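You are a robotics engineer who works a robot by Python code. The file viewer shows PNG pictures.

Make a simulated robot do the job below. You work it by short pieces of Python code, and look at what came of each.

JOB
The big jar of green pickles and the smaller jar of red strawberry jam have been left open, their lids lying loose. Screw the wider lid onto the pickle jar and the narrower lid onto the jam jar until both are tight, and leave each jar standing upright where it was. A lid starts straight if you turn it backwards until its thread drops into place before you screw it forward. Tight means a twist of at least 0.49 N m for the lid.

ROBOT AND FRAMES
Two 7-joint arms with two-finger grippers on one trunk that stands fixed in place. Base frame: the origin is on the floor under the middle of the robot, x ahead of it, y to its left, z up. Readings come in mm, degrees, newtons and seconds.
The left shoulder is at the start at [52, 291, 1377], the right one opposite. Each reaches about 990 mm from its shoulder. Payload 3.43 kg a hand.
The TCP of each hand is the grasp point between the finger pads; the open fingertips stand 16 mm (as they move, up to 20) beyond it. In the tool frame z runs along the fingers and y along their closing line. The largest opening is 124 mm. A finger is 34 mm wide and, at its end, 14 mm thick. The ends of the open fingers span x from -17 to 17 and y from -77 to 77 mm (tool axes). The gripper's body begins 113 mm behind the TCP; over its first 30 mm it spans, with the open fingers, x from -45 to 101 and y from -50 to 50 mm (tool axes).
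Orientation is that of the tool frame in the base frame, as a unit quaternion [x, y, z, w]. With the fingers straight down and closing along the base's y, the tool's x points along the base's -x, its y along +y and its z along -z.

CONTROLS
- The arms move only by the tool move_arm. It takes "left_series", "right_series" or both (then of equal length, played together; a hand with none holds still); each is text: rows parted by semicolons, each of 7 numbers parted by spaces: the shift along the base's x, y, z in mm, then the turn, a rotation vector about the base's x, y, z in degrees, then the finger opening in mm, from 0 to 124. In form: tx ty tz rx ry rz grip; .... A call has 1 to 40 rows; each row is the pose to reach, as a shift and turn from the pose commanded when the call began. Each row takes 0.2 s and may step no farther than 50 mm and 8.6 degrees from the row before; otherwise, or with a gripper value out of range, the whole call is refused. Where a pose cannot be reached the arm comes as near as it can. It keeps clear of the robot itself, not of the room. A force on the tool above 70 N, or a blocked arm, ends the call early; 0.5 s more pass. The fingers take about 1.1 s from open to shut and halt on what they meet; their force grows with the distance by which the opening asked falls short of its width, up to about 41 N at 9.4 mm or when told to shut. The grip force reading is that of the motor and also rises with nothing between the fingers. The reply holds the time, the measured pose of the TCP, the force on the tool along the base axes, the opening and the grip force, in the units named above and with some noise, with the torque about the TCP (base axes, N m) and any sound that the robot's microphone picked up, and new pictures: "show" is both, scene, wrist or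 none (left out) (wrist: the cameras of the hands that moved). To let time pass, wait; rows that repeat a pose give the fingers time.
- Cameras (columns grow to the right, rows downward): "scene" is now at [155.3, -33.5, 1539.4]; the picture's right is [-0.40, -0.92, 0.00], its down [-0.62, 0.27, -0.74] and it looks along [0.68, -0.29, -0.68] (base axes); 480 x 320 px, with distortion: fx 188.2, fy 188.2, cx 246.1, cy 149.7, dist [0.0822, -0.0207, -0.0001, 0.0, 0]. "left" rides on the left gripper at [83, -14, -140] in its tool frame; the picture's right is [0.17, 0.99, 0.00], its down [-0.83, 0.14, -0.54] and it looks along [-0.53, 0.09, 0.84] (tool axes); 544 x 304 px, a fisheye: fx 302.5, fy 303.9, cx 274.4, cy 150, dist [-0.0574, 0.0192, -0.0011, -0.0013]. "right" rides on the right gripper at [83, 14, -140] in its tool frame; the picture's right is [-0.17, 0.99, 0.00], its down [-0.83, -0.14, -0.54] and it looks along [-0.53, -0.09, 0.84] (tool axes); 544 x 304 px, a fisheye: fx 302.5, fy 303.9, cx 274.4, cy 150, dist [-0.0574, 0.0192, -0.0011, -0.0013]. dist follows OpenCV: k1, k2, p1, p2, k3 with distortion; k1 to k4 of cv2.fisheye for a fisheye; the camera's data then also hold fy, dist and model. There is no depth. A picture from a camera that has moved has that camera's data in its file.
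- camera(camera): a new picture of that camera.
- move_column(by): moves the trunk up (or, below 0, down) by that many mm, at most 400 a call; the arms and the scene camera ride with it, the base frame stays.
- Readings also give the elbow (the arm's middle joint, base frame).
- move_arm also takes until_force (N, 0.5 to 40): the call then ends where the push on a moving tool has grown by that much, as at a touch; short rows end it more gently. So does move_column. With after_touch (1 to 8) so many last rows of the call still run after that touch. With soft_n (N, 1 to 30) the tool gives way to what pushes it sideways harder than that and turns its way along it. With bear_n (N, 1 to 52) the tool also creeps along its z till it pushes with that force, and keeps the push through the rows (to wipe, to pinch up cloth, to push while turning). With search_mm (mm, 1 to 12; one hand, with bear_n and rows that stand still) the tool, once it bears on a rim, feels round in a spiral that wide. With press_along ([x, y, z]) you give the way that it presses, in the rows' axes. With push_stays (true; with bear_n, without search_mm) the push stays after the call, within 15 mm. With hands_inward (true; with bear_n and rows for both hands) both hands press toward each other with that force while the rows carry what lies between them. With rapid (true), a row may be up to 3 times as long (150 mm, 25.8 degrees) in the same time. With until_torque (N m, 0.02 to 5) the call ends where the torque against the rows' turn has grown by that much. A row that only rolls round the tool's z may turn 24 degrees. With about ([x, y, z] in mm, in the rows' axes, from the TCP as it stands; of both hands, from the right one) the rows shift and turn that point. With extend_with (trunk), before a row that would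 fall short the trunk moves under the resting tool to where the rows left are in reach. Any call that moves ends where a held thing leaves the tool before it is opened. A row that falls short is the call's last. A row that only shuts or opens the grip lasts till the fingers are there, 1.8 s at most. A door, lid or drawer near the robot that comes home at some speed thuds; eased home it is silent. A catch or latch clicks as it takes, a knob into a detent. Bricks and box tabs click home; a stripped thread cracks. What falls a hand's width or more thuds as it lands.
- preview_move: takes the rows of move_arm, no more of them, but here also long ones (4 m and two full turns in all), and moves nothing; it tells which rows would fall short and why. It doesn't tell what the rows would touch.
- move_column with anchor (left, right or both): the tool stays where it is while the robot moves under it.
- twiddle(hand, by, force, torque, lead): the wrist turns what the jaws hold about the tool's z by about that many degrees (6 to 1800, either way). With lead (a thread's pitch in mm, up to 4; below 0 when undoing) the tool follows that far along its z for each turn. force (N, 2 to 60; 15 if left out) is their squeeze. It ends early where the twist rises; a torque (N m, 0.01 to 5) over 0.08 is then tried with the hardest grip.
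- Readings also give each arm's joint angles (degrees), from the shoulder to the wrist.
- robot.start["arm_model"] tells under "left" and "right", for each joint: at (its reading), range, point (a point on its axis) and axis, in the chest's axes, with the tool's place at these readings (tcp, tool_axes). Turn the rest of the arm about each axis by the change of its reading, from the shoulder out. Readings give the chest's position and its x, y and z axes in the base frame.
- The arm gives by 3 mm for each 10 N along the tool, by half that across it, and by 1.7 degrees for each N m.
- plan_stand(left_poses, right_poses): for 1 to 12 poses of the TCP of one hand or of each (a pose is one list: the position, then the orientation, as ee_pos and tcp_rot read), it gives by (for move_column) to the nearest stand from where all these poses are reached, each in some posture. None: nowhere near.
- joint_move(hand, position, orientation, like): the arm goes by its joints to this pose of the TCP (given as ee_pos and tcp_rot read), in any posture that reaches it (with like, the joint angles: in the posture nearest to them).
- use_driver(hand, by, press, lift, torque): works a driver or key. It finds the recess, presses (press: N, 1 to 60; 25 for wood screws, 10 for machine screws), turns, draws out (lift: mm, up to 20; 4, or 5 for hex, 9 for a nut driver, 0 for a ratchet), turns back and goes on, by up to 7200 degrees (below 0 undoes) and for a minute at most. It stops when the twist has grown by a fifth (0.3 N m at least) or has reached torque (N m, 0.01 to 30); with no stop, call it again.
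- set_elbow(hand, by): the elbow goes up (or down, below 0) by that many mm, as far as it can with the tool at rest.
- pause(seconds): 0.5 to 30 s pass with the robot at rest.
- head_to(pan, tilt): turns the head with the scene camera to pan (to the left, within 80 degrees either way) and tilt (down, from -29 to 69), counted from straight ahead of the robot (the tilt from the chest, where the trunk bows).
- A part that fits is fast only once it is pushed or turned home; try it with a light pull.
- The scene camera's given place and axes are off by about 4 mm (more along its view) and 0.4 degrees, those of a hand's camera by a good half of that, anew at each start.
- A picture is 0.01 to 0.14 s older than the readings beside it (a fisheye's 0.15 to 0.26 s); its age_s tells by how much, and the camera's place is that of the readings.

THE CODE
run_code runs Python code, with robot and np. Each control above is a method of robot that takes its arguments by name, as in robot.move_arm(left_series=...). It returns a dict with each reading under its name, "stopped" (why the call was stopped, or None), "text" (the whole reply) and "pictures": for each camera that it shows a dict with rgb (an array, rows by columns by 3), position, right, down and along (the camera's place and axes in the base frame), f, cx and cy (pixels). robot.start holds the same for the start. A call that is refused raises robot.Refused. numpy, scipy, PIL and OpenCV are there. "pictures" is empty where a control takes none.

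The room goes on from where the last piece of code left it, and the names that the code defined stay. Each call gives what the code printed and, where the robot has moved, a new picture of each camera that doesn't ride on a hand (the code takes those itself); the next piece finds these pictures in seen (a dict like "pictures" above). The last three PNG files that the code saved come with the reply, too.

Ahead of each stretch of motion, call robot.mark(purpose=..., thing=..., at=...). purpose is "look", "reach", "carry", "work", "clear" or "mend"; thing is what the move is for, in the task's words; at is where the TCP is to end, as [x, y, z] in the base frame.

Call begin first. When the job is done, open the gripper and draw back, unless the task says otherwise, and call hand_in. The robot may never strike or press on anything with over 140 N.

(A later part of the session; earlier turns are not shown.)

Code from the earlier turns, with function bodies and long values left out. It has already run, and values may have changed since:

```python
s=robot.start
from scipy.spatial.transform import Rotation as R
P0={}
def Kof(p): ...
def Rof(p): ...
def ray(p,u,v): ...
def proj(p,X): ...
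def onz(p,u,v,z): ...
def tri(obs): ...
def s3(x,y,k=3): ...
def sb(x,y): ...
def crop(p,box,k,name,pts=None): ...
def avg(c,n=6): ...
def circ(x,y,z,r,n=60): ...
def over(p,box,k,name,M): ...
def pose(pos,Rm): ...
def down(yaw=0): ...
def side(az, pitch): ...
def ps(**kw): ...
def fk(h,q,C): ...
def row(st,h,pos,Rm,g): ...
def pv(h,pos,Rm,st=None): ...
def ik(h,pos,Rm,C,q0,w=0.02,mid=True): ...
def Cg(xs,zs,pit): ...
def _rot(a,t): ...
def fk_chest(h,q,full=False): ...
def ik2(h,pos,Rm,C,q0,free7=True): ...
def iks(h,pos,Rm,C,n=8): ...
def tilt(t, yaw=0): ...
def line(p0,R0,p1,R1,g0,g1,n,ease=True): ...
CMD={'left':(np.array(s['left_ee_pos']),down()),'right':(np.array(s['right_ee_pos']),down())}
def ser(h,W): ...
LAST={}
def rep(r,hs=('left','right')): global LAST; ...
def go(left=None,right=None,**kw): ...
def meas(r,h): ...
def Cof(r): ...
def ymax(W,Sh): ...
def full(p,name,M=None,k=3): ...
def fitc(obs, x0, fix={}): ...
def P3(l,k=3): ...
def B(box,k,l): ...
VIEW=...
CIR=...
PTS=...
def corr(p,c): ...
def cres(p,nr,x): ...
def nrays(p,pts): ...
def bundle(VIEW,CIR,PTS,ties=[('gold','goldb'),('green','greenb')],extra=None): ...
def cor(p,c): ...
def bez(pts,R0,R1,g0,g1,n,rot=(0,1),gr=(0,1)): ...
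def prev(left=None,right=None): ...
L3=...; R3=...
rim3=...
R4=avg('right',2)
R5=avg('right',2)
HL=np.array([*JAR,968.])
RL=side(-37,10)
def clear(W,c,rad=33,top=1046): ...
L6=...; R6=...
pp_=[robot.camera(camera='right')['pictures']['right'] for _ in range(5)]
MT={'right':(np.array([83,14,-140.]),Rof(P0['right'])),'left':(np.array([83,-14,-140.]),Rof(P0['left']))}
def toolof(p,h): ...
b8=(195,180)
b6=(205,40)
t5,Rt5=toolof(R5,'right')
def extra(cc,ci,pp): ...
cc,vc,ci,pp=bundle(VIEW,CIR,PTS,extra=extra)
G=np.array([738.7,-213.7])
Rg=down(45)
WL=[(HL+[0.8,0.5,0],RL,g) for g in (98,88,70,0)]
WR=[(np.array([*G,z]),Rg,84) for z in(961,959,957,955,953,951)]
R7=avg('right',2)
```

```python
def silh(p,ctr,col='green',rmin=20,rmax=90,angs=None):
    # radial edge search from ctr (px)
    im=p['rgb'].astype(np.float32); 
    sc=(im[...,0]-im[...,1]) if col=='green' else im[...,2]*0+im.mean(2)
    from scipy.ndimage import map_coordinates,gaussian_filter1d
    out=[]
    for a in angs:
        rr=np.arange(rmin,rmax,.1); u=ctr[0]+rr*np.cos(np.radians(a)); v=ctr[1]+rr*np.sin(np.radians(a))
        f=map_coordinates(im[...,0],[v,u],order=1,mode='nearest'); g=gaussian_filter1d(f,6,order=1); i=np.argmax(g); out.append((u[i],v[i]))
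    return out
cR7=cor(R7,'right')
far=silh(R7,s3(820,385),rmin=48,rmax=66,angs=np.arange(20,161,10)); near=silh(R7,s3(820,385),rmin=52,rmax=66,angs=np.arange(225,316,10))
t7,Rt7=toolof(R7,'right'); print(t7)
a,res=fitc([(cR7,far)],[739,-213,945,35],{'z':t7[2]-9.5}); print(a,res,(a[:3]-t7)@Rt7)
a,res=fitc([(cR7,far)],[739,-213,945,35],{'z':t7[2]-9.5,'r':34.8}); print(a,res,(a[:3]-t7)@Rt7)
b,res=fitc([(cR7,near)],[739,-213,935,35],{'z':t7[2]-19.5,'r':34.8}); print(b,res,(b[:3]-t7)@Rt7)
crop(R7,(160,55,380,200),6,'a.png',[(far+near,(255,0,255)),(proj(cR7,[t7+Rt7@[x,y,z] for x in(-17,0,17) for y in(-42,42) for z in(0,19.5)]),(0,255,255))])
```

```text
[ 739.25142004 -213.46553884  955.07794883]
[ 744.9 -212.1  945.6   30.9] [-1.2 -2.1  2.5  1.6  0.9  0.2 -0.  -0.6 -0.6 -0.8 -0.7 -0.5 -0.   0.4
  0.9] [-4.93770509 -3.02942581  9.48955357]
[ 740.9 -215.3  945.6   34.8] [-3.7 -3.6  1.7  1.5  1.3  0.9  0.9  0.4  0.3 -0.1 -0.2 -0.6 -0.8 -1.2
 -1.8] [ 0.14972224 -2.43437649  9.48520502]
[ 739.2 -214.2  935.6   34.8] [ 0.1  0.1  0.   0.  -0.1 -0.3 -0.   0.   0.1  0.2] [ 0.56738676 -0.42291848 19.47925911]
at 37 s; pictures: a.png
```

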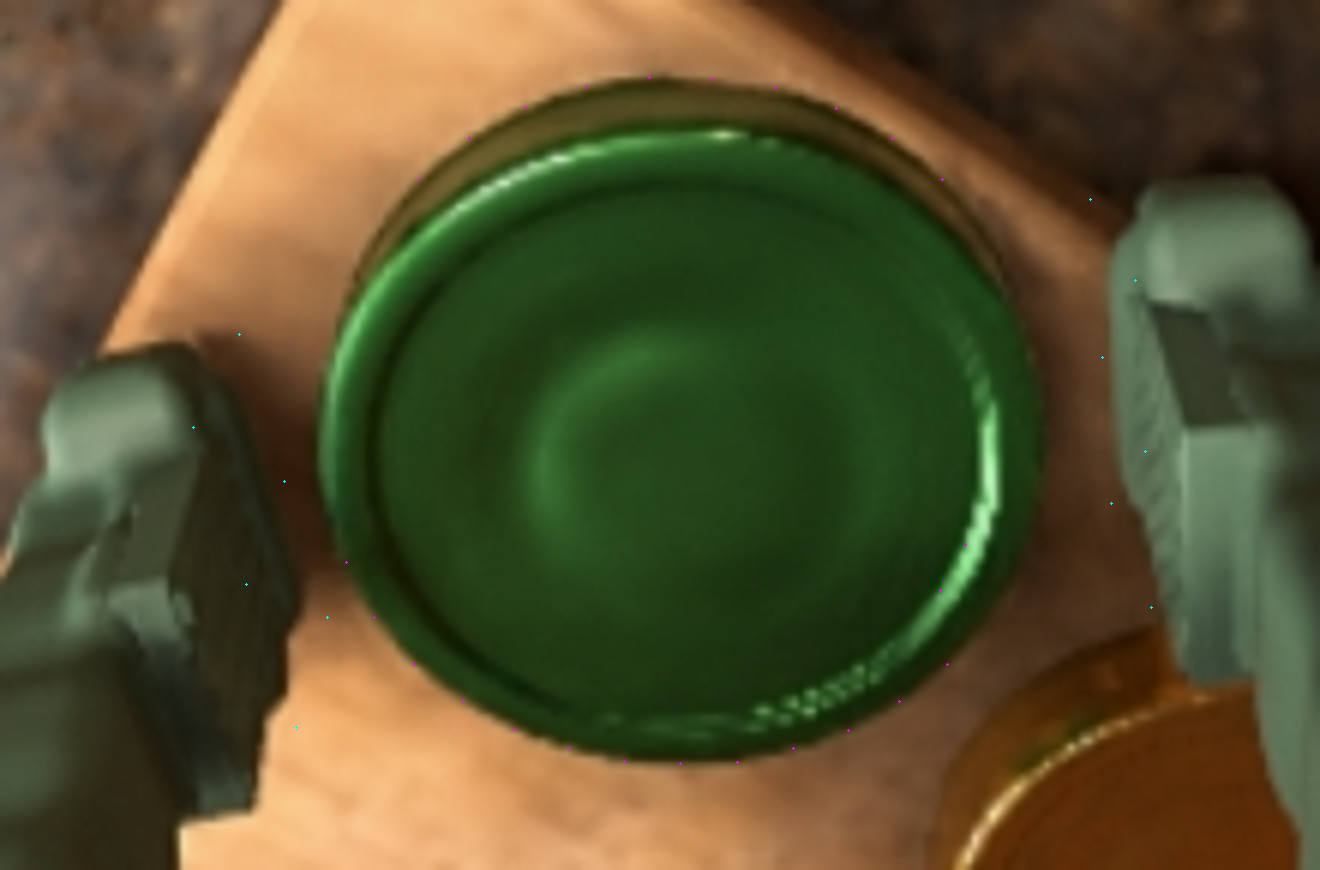

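```python
p0=np.array([738.7,-213.4,954.8]); CMD['right']=(p0,Rg)
p1=p0+[0,0,0.8]
r=go(right=[(p1,Rg,78),(p1,Rg,0)])
R8=avg('right',2)
JAR=np.array([647.,-124.5])
hov=np.array([*JAR,1086.])
if 63<r['right_gripper_width']<72:
    WR=bez([p1,p1+[0,0,80],[735,-210,1115],[670,-145,1118],[*JAR,1108],hov],Rg,down(0),0,0,13,rot=(.2,.9))
    for w in WR: print(w[0].round(),round(np.linalg.norm(w[0][:2]-JAR)))
    ok=prev(right=WR)
full(R8,'a.png')
```

```text
t 38.6 stopped None
left [645.5, -125.0, 968.2] z [ 0.784 -0.595 -0.176] F [-1.8, 2.6, 0.1] T [0.08, 0.29, -0.12] w 81.7 39.5 q [92.2, 15.8, -100.0, 102.5, 30.9, -46.5, -124.5]
right [738.6, -213.8, 956.8] z [ 0.001  0.003 -1.   ] F [0.4, -0.1, -0.3] T [-0.02, 0.0, 0.01] w 71.1 40.8 q [137.0, 5.2, -131.6, 49.5, -68.2, 37.6, 90.6]
[ 739. -213.  964.] 128
[ 738. -213.  978.] 127
[ 738. -213.  995.] 126
[ 736. -211. 1016.] 124
[ 732. -207. 1039.] 118
[ 725. -200. 1062.] 108
[ 714. -189. 1082.] 93
[ 700. -175. 1096.] 73
[ 684. -160. 1104.] 51
[ 669. -145. 1106.] 30
[ 656. -133. 1102.] 13
[ 649. -126. 1094.] 2
[ 647. -124. 1086.] 0
every row is in reach
at 39 s; pictures: scene, a.png
```

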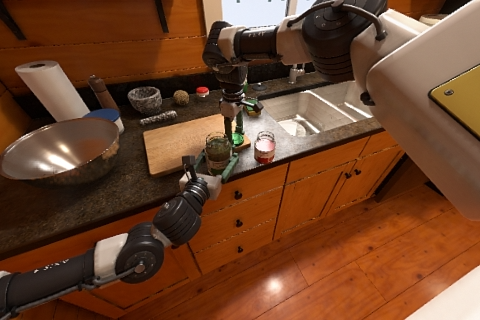

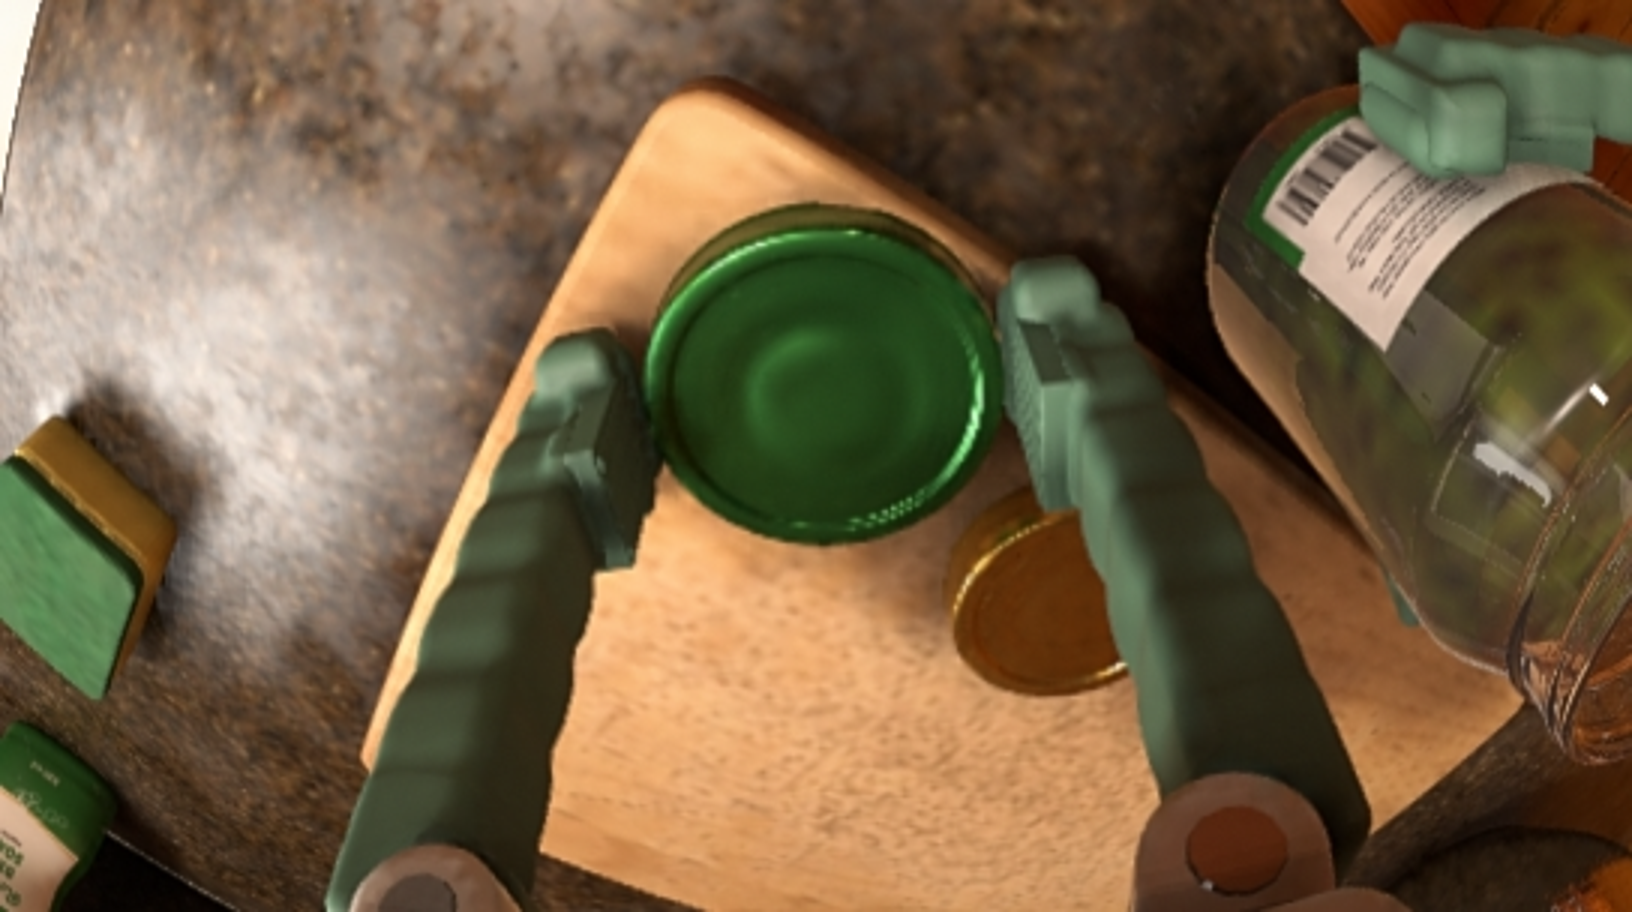

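```python
robot.mark(purpose='carry',thing='wider lid',at=[*JAR,1062])
r=go(right=WR)
R9=avg('right',3);L9=avg('left',3)
M=[circ(*JAR,1043.7,32.7),circ(*JAR,1010,42.3)]
full(cor(R9,'right'),'a.png',M);full(cor(L9,'left'),'b.png',M);crop(R9,(190,20,360,200),6,'c.png')
```

```text
t 41.7 stopped None
left [645.5, -125.0, 968.2] z [ 0.785 -0.594 -0.176] F [-1.1, 2.6, 1.7] T [0.32, 0.18, 0.03] w 81.7 39.4 q [92.1, 15.7, -100.0, 102.3, 31.1, -46.3, -124.5]
right [648.1, -125.3, 1085.8] z [-0.     0.002 -1.   ] F [0.9, -0.3, -0.8] T [0.01, 0.03, -0.01] w 71.1 40.3 q [152.0, 7.1, -118.4, 72.8, -76.7, 36.4, 151.9]
at 42 s; pictures: scene, a.png, b.png, c.png
```

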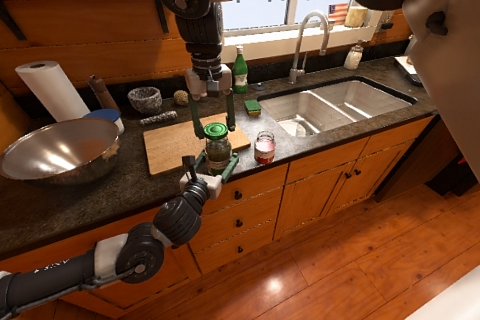

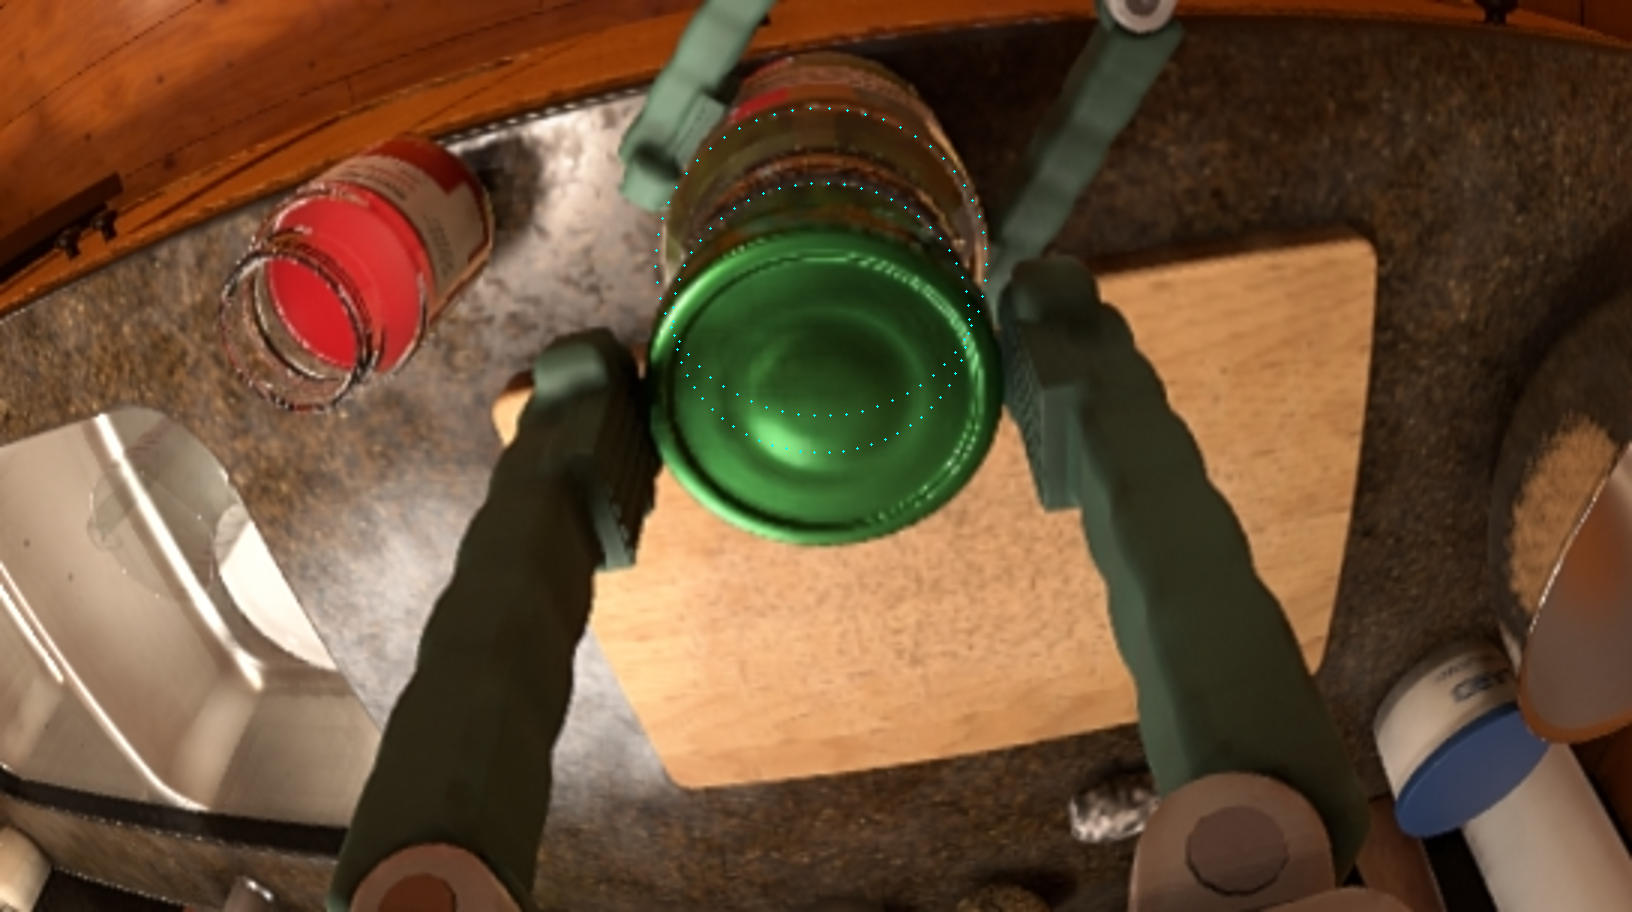

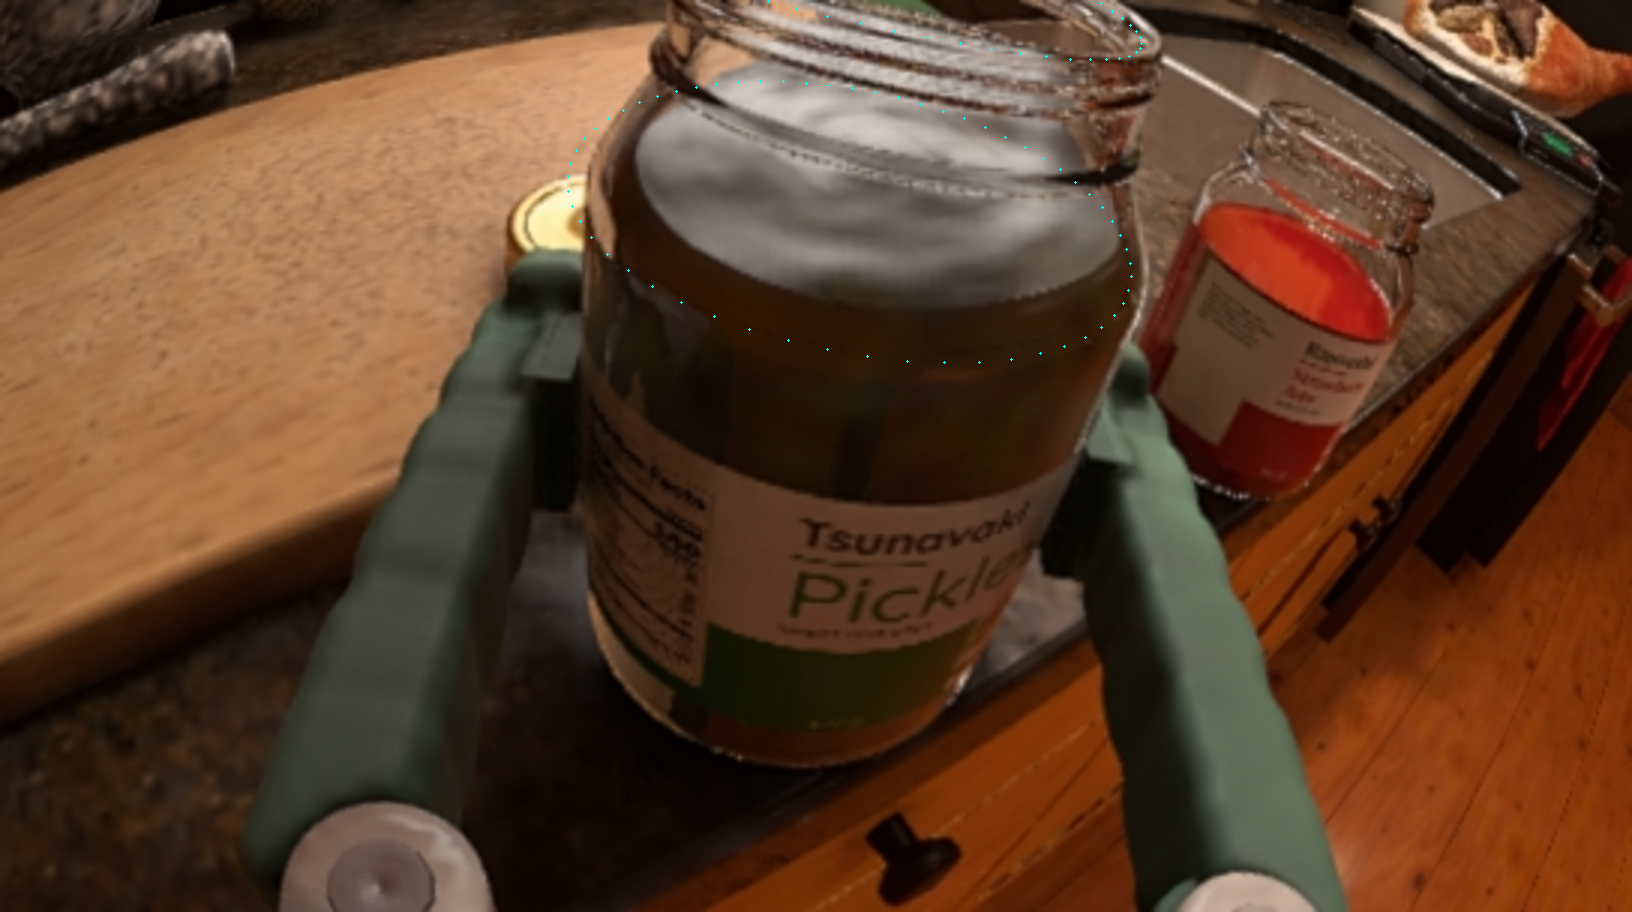

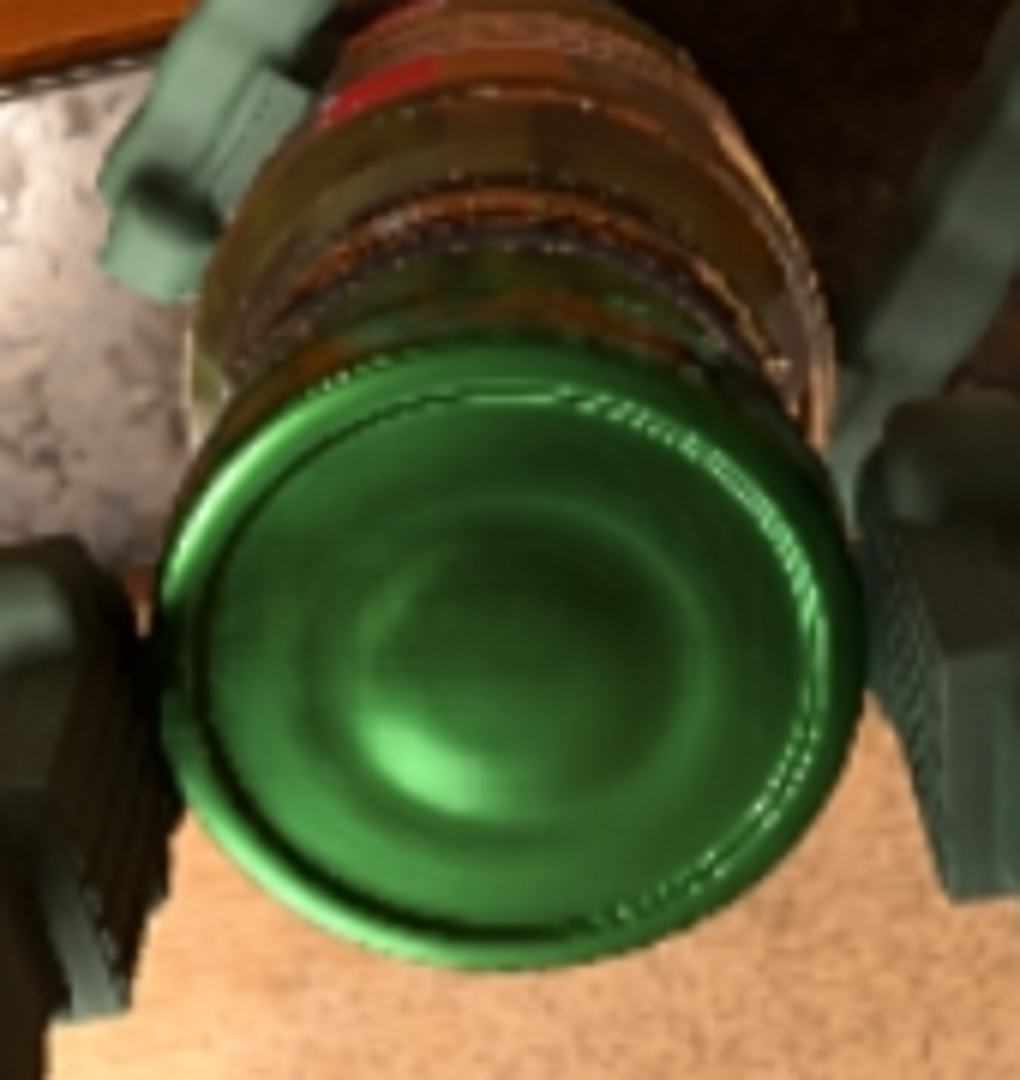

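```python
cR9=cor(R9,'right'); t9,Rt9=toolof(R9,'right'); b9=(190,20)
crop(R9,(212,25,338,110),11,'a.png')
o=B(b9,6,[(265,335),(330,275),(420,236),(510,222),(600,232),(690,275),(750,335)])
a,res=fitc([(cR9,o)],[647,-125,1043.7,32.7],{'z':1043.7,'r':32.7}); print('rim',a,res,(a[:3]-t9)@Rt9)
sh=B(b9,6,[(190,400),(193,320),(832,370),(830,430)])
far=B(b9,6,[(162,700),(200,820),(290,910),(400,958),(510,970),(640,945),(760,870),(840,760),(866,640)])
l,res=fitc([(cR9,far)],[647,-125,1075,34.8],{'z':t9[2]-11.3,'r':34.9}); print('lid',l,res,(l[:3]-t9)@Rt9)
l,res=fitc([(cR9,far)],[647,-125,1075,34.8],{'z':t9[2]-11.3}); print('lid',l,res,(l[:3]-t9)@Rt9)
print(t9,Rt9[:,2])
crop(cR9,(212,25,338,110),11,'b.png',[(proj(cR9,circ(*a[:3],32.7,120)),(0,255,255)),(proj(cR9,circ(*a[:2],1008,42.3,120)),(255,255,0)),(proj(cR9,circ(*l[:2],t9[2]-21,34.8,120)),(255,0,255))])
```

```text
rim [ 644.5 -123.3 1043.7   32.7] [ 0.2  0.1 -0.3 -0.1  0.2  0.2 -0.1] [ 2.9065501   0.87152075 41.2422541 ]
lid [ 648.8 -124.4 1073.6   34.9] [-1.2  0.   0.4  0.3  0.1 -0.1 -0.5 -0.5 -0.1] [-1.37535669 -0.20882463 11.33697714]
lid [ 649.6 -124.4 1073.6   34.3] [-0.6  0.3  0.4  0.2 -0.  -0.2 -0.5 -0.2  0.5] [-2.17534508 -0.21344753 11.33668201]
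[ 647.42804858 -124.21594845 1084.93699572] [-3.68914115e-04  1.51680107e-03 -1.00006763e+00]
at 42 s; pictures: a.png, b.png
```

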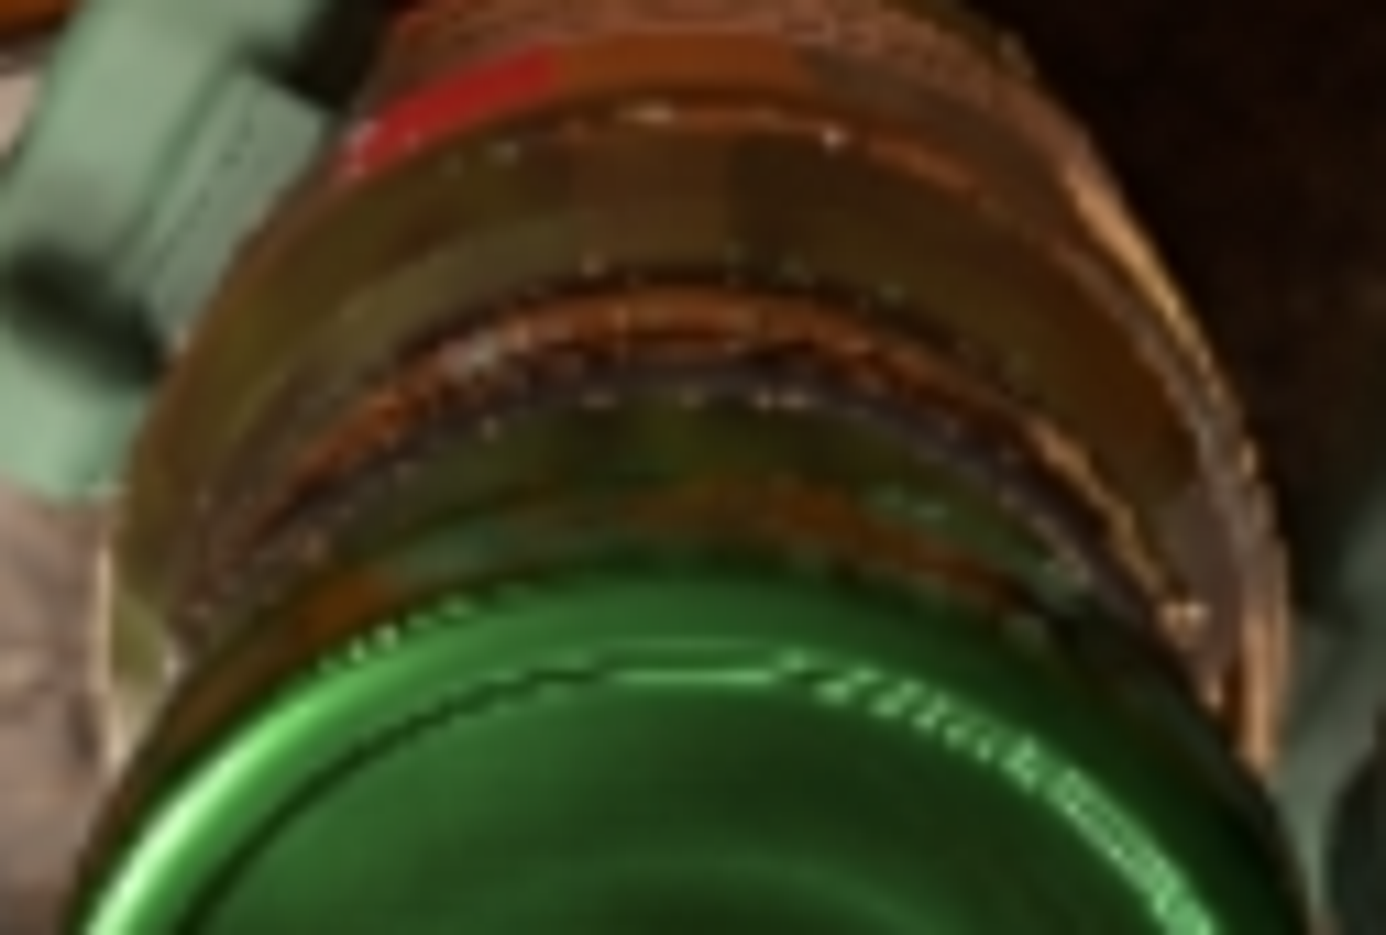

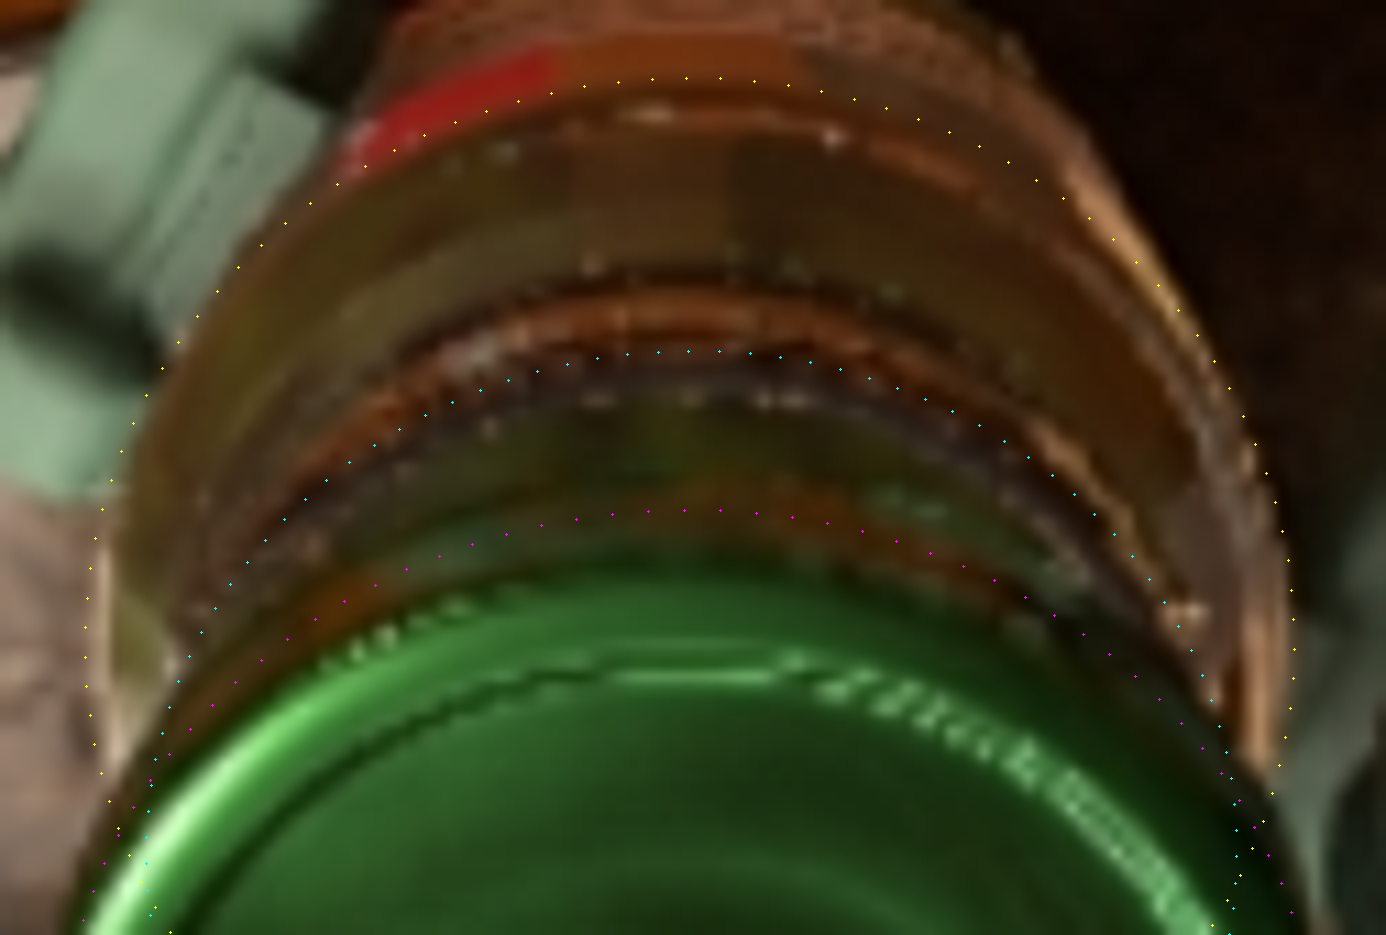

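```python
p0,R0=CMD['right']; A=p0[:2]+[-3.0,1.0]
WR=[(np.array([*A,z]),R0,0) for z in(1081,1076,1071,1068,1065,1063,1061,1059,1057,1055,1053,1051)]
r=go(right=WR,until_force=4)
print(r['text'][-420:])
R10=avg('right',2);L10=avg('left',2)
crop(L10,(190,0,420,110),6,'a.png');crop(R10,(170,0,380,200),5,'b.png')
```

```text
t 44.1 stopped stopped in row 10 (right hand): the force on the tool changed by as much as was asked; the commanded pose now lies on the row's line, as far along as the tool got
left [645.6, -124.8, 968.2] z [ 0.785 -0.594 -0.176] F [-2.2, 3.3, 1.3] T [0.23, 0.17, -0.05] w 81.7 39.7 q [92.3, 15.8, -99.8, 102.6, 30.9, -46.6, -124.6]
right [642.9, -124.5, 1060.1] z [-0.     0.002 -1.   ] F [0.2, -0.1, -0.8] T [-0.03, -0.02, -0.01] w 71.1 40.0 q [150.8, 8.0, -118.8, 75.7, -74.0, 34.2, 154.8]
 allow a turn about the tool's z of: [20.0, -340.0]
trunk travel left (down, up): [-395.0, 196.0]
chest position: [69.6, -0.1, 1250.3]
chest axes: [[0.8559, 0.0, -0.5172], [0.0, 1.0, 0.0], [0.5172, 0.0, 0.8559]]
head pan, tilt: [-23.5, 42.6]
stops so far: 1
stopped in row 10 (right hand): the force on the tool changed by as much as was asked; the commanded pose now lies on the row's line, as far along as the tool got
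at 44 s; pictures: scene, a.png, b.png
```

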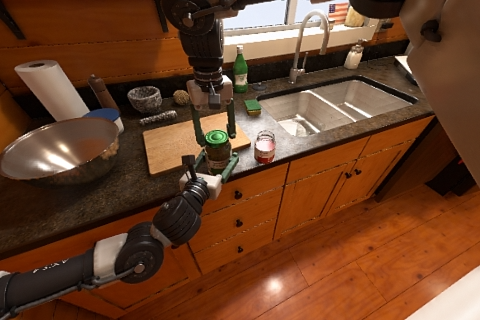

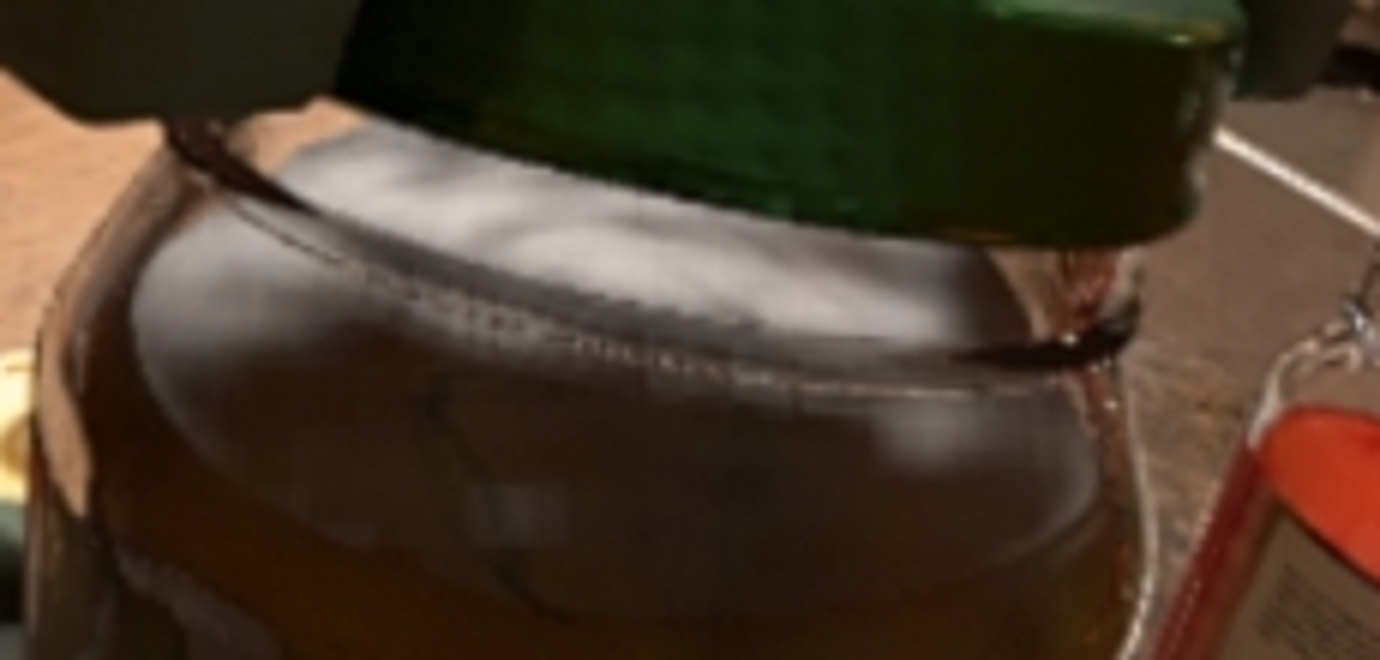

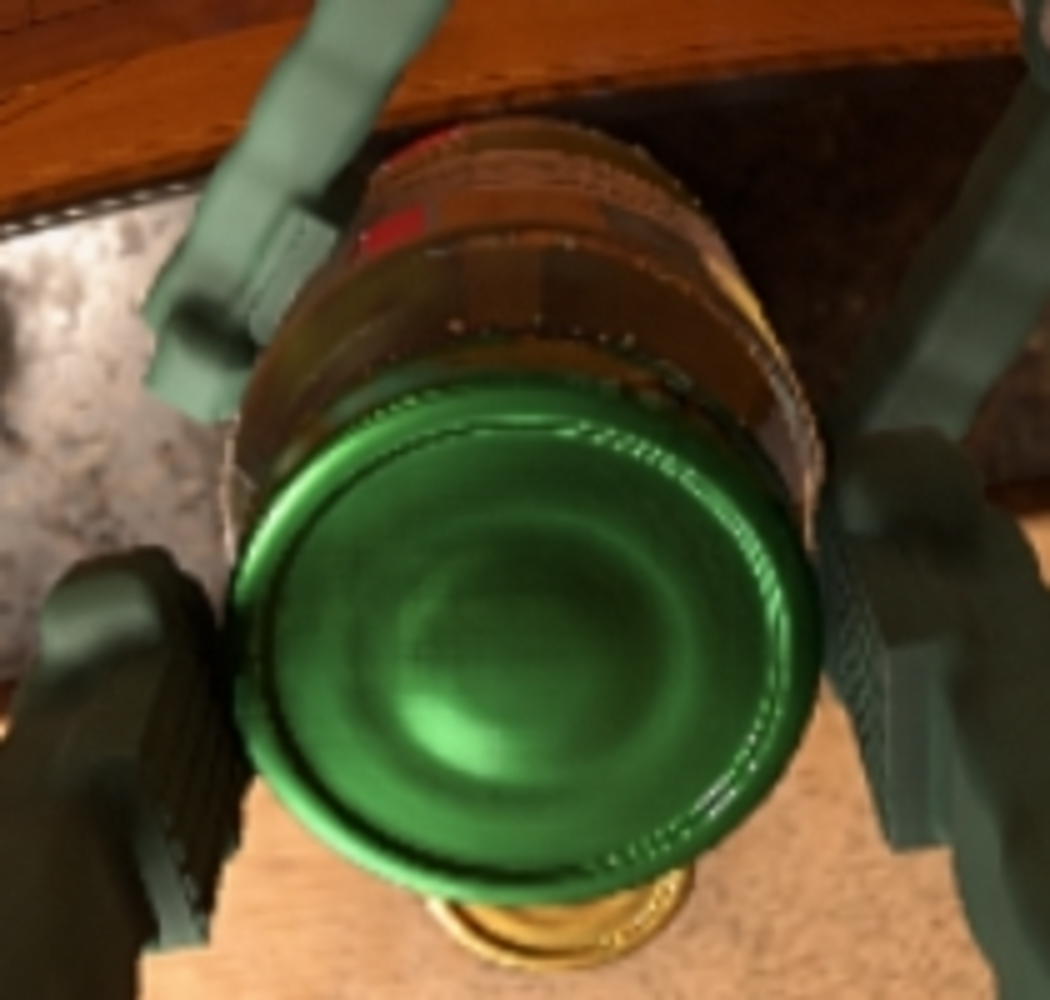

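```python
cL10=cor(L10,'left');cL9=cor(L9,'left');bb=(190,0)
low=B(bb,6,[(335,97),(450,143),(600,187),(750,218),(900,240),(1050,249),(1140,243),(1190,222)])
for z in (1038,1039.5,1041):
    print('lid',*fitc([(cL10,low)],[645,-125,z,35.3],{'z':z,'r':35.3}))
crop(cL9,(190,0,420,110),6,'a.png',[(proj(cL9,circ(644.5,-123.3,1043.7,32.7,150)),(0,255,255)),(low,(255,0,255))])
cR10=cor(R10,'right');t10,Rt10=toolof(R10,'right');print(t10)
crop(cR10,(170,0,380,200),5,'b.png',[(proj(cR10,circ(644.5,-123.3,1008,42.3,120)),(255,255,0)),(proj(cR10,circ(644.5,-123.3,921,42.3,120)),(0,255,255))])
crop(cR9,(170,0,380,200),5,'c.png',[(proj(cR9,circ(644.5,-123.3,1008,42.3,120)),(255,255,0)),(proj(cR9,circ(644.5,-123.3,921,42.3,120)),(0,255,255))])
```

```text
lid [ 644.1 -125.3 1038.    35.3] [-0.3  0.1  0.3  0.2  0.1 -0.2 -0.1  0. ]
lid [ 641.8 -121.8 1039.5   35.3] [-0.5 -0.   0.3  0.3  0.2 -0.  -0.  -0.1]
lid [ 639.4 -118.3 1041.    35.3] [-0.7 -0.1  0.3  0.3  0.3  0.1  0.  -0.3]
[ 644.61046265 -124.43397144 1059.77839301]
at 44 s; pictures: a.png, b.png, c.png
```

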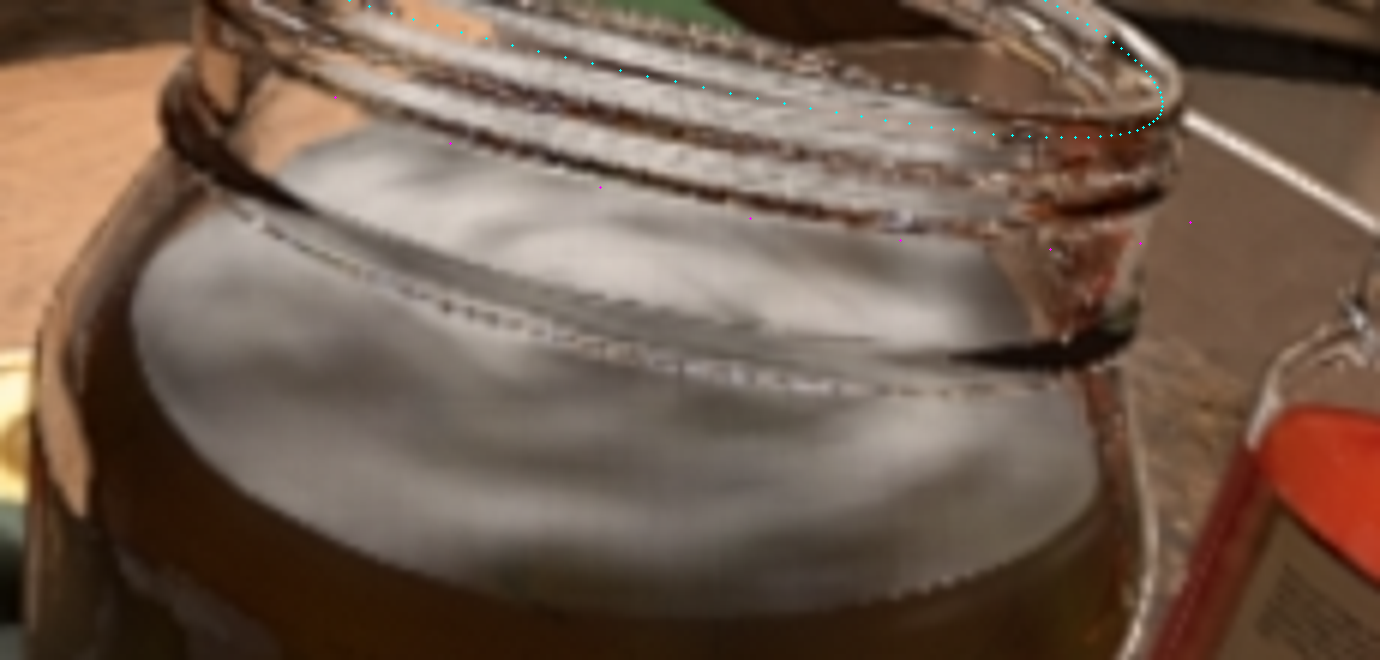

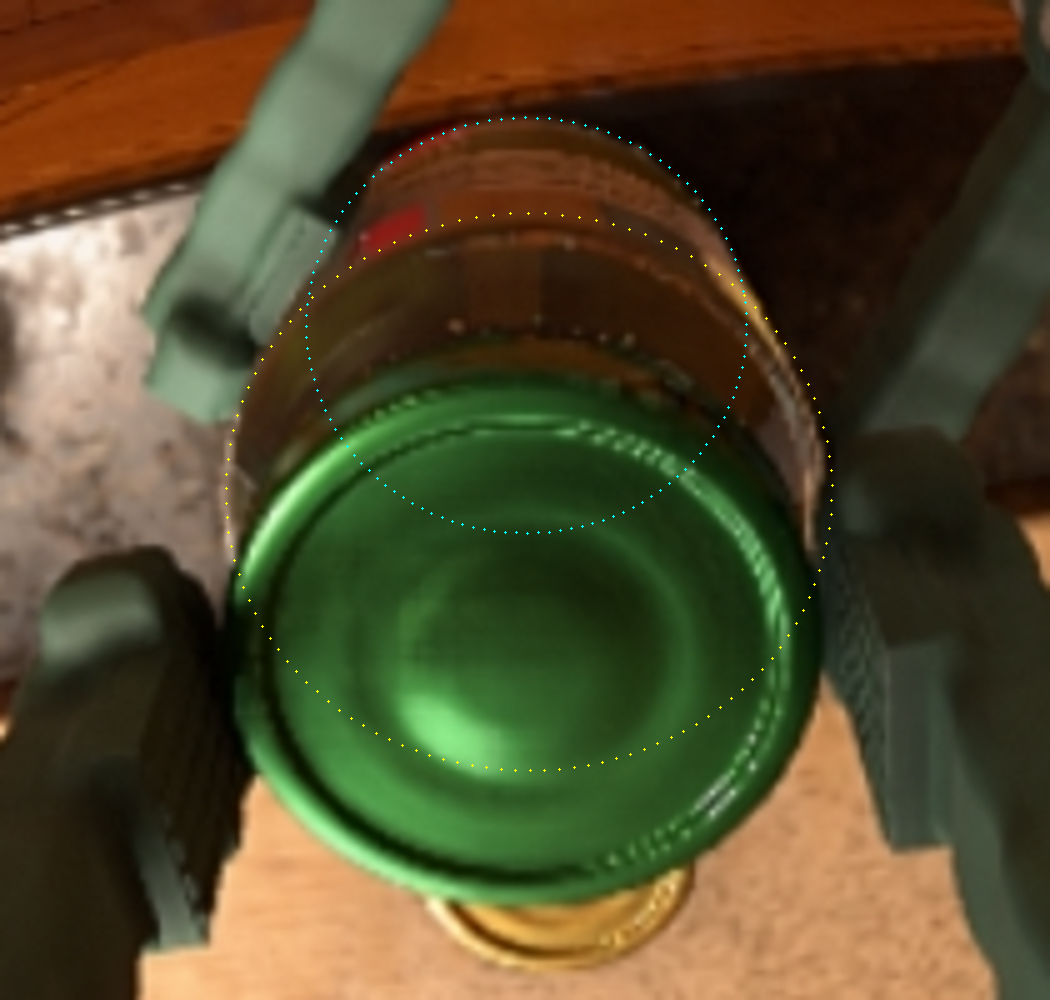

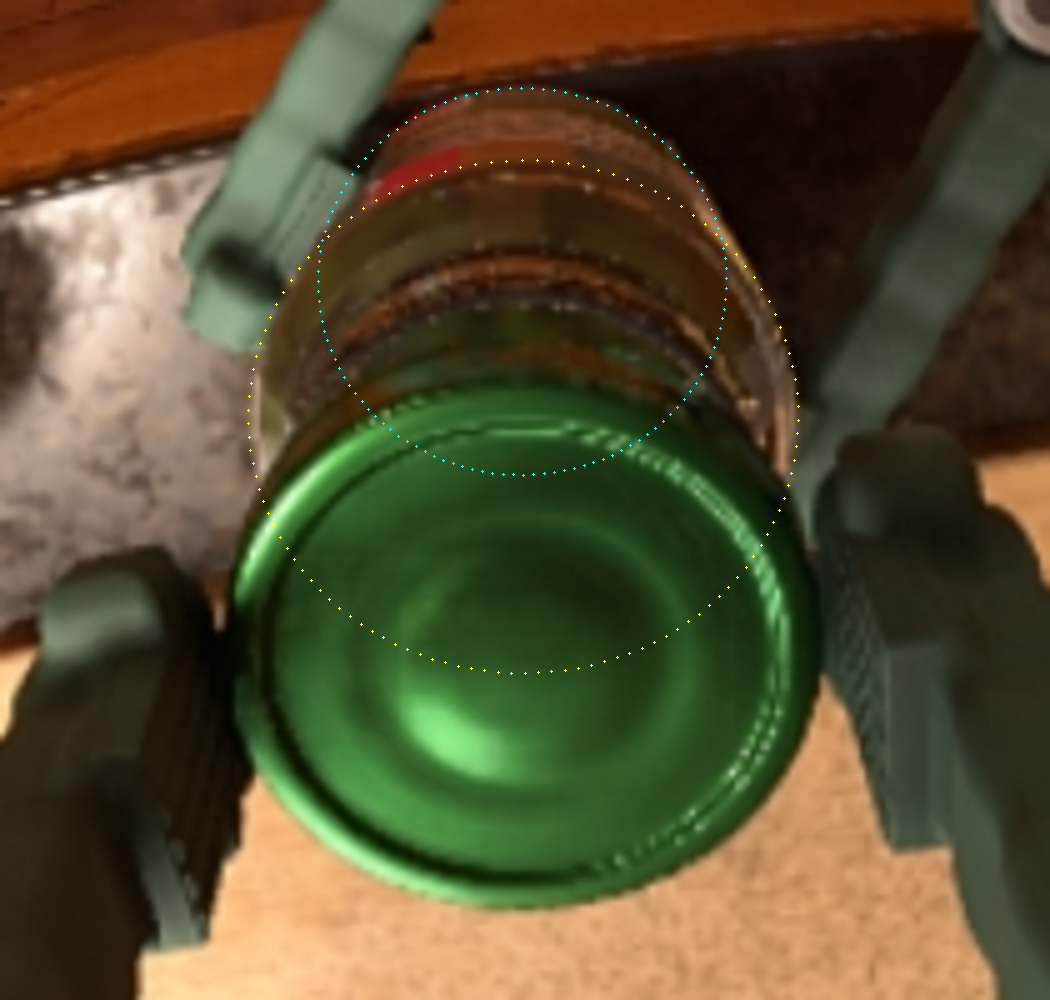

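```python
from scipy.ndimage import gaussian_filter1d
def extra_text(r):
    keys=('time_s','left_','right_','trunk travel','chest','head pan','stops so far','left joints')
    return [l for l in r['text'].split('\n') if not l.startswith(keys)]
def edge(p,cols=(295,305,315,325),v0=8,v1=55):
    im=p['rgb'].astype(float); o=[]
    for c in cols:
        f=im[v0:v1,c-2:c+3,0].mean(1); x=np.arange(0,len(f)-1,.1); g=gaussian_filter1d(np.interp(x,np.arange(len(f)),f),8,order=1); o.append(v0+x[np.argmax(g)])
    return np.round(o,1)
def roll(angs,**kw):
    r=robot.move_arm(right_series='; '.join('0 0 0 0 0 %.2f 0'%a for a in angs),**kw); CMD['right']=meas(r,'right')
    global LAST; LAST=r
    Rm=CMD['right'][1]; yaw=np.degrees(np.arctan2(-Rm[1,0],-Rm[0,0]))
    print('t',r['time_s'],'yaw %.1f'%yaw,'j7',r['right_joint angles'][6],r['right_ee_pos'],'F',r['right_force'],'T',r['right_ft_torque'],'w',r['right_gripper_width'],'| L',r['left_force'],r['left_ft_torque'],extra_text(r))
    return r
print(edge(L10))
robot.mark(purpose='work',thing='wider lid',at=[*JAR,1058])
r=roll([0,8,23,38,53,68,80],bear_n=5)
Lx=robot.camera(camera='left')['pictures']['left']; print(edge(Lx))
crop(Lx,(190,0,420,110),6,'a.png')
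```

```text
[31.2 33.3 35.4 37.3]
t 46.2 yaw 78.4 j7 82.8 [644.7, -124.5, 1056.2] F [-1.8, -0.3, 3.9] T [-0.03, -0.18, -1.02] w 70.4 | L [0.5, 0.7, 0.5] [0.1, 0.19, 0.96] ["right joints allow a turn about the tool's z of: [100.0, -260.0]"]
[30.6 32.6 34.6 52.8]
at 46 s; pictures: scene, a.png
```

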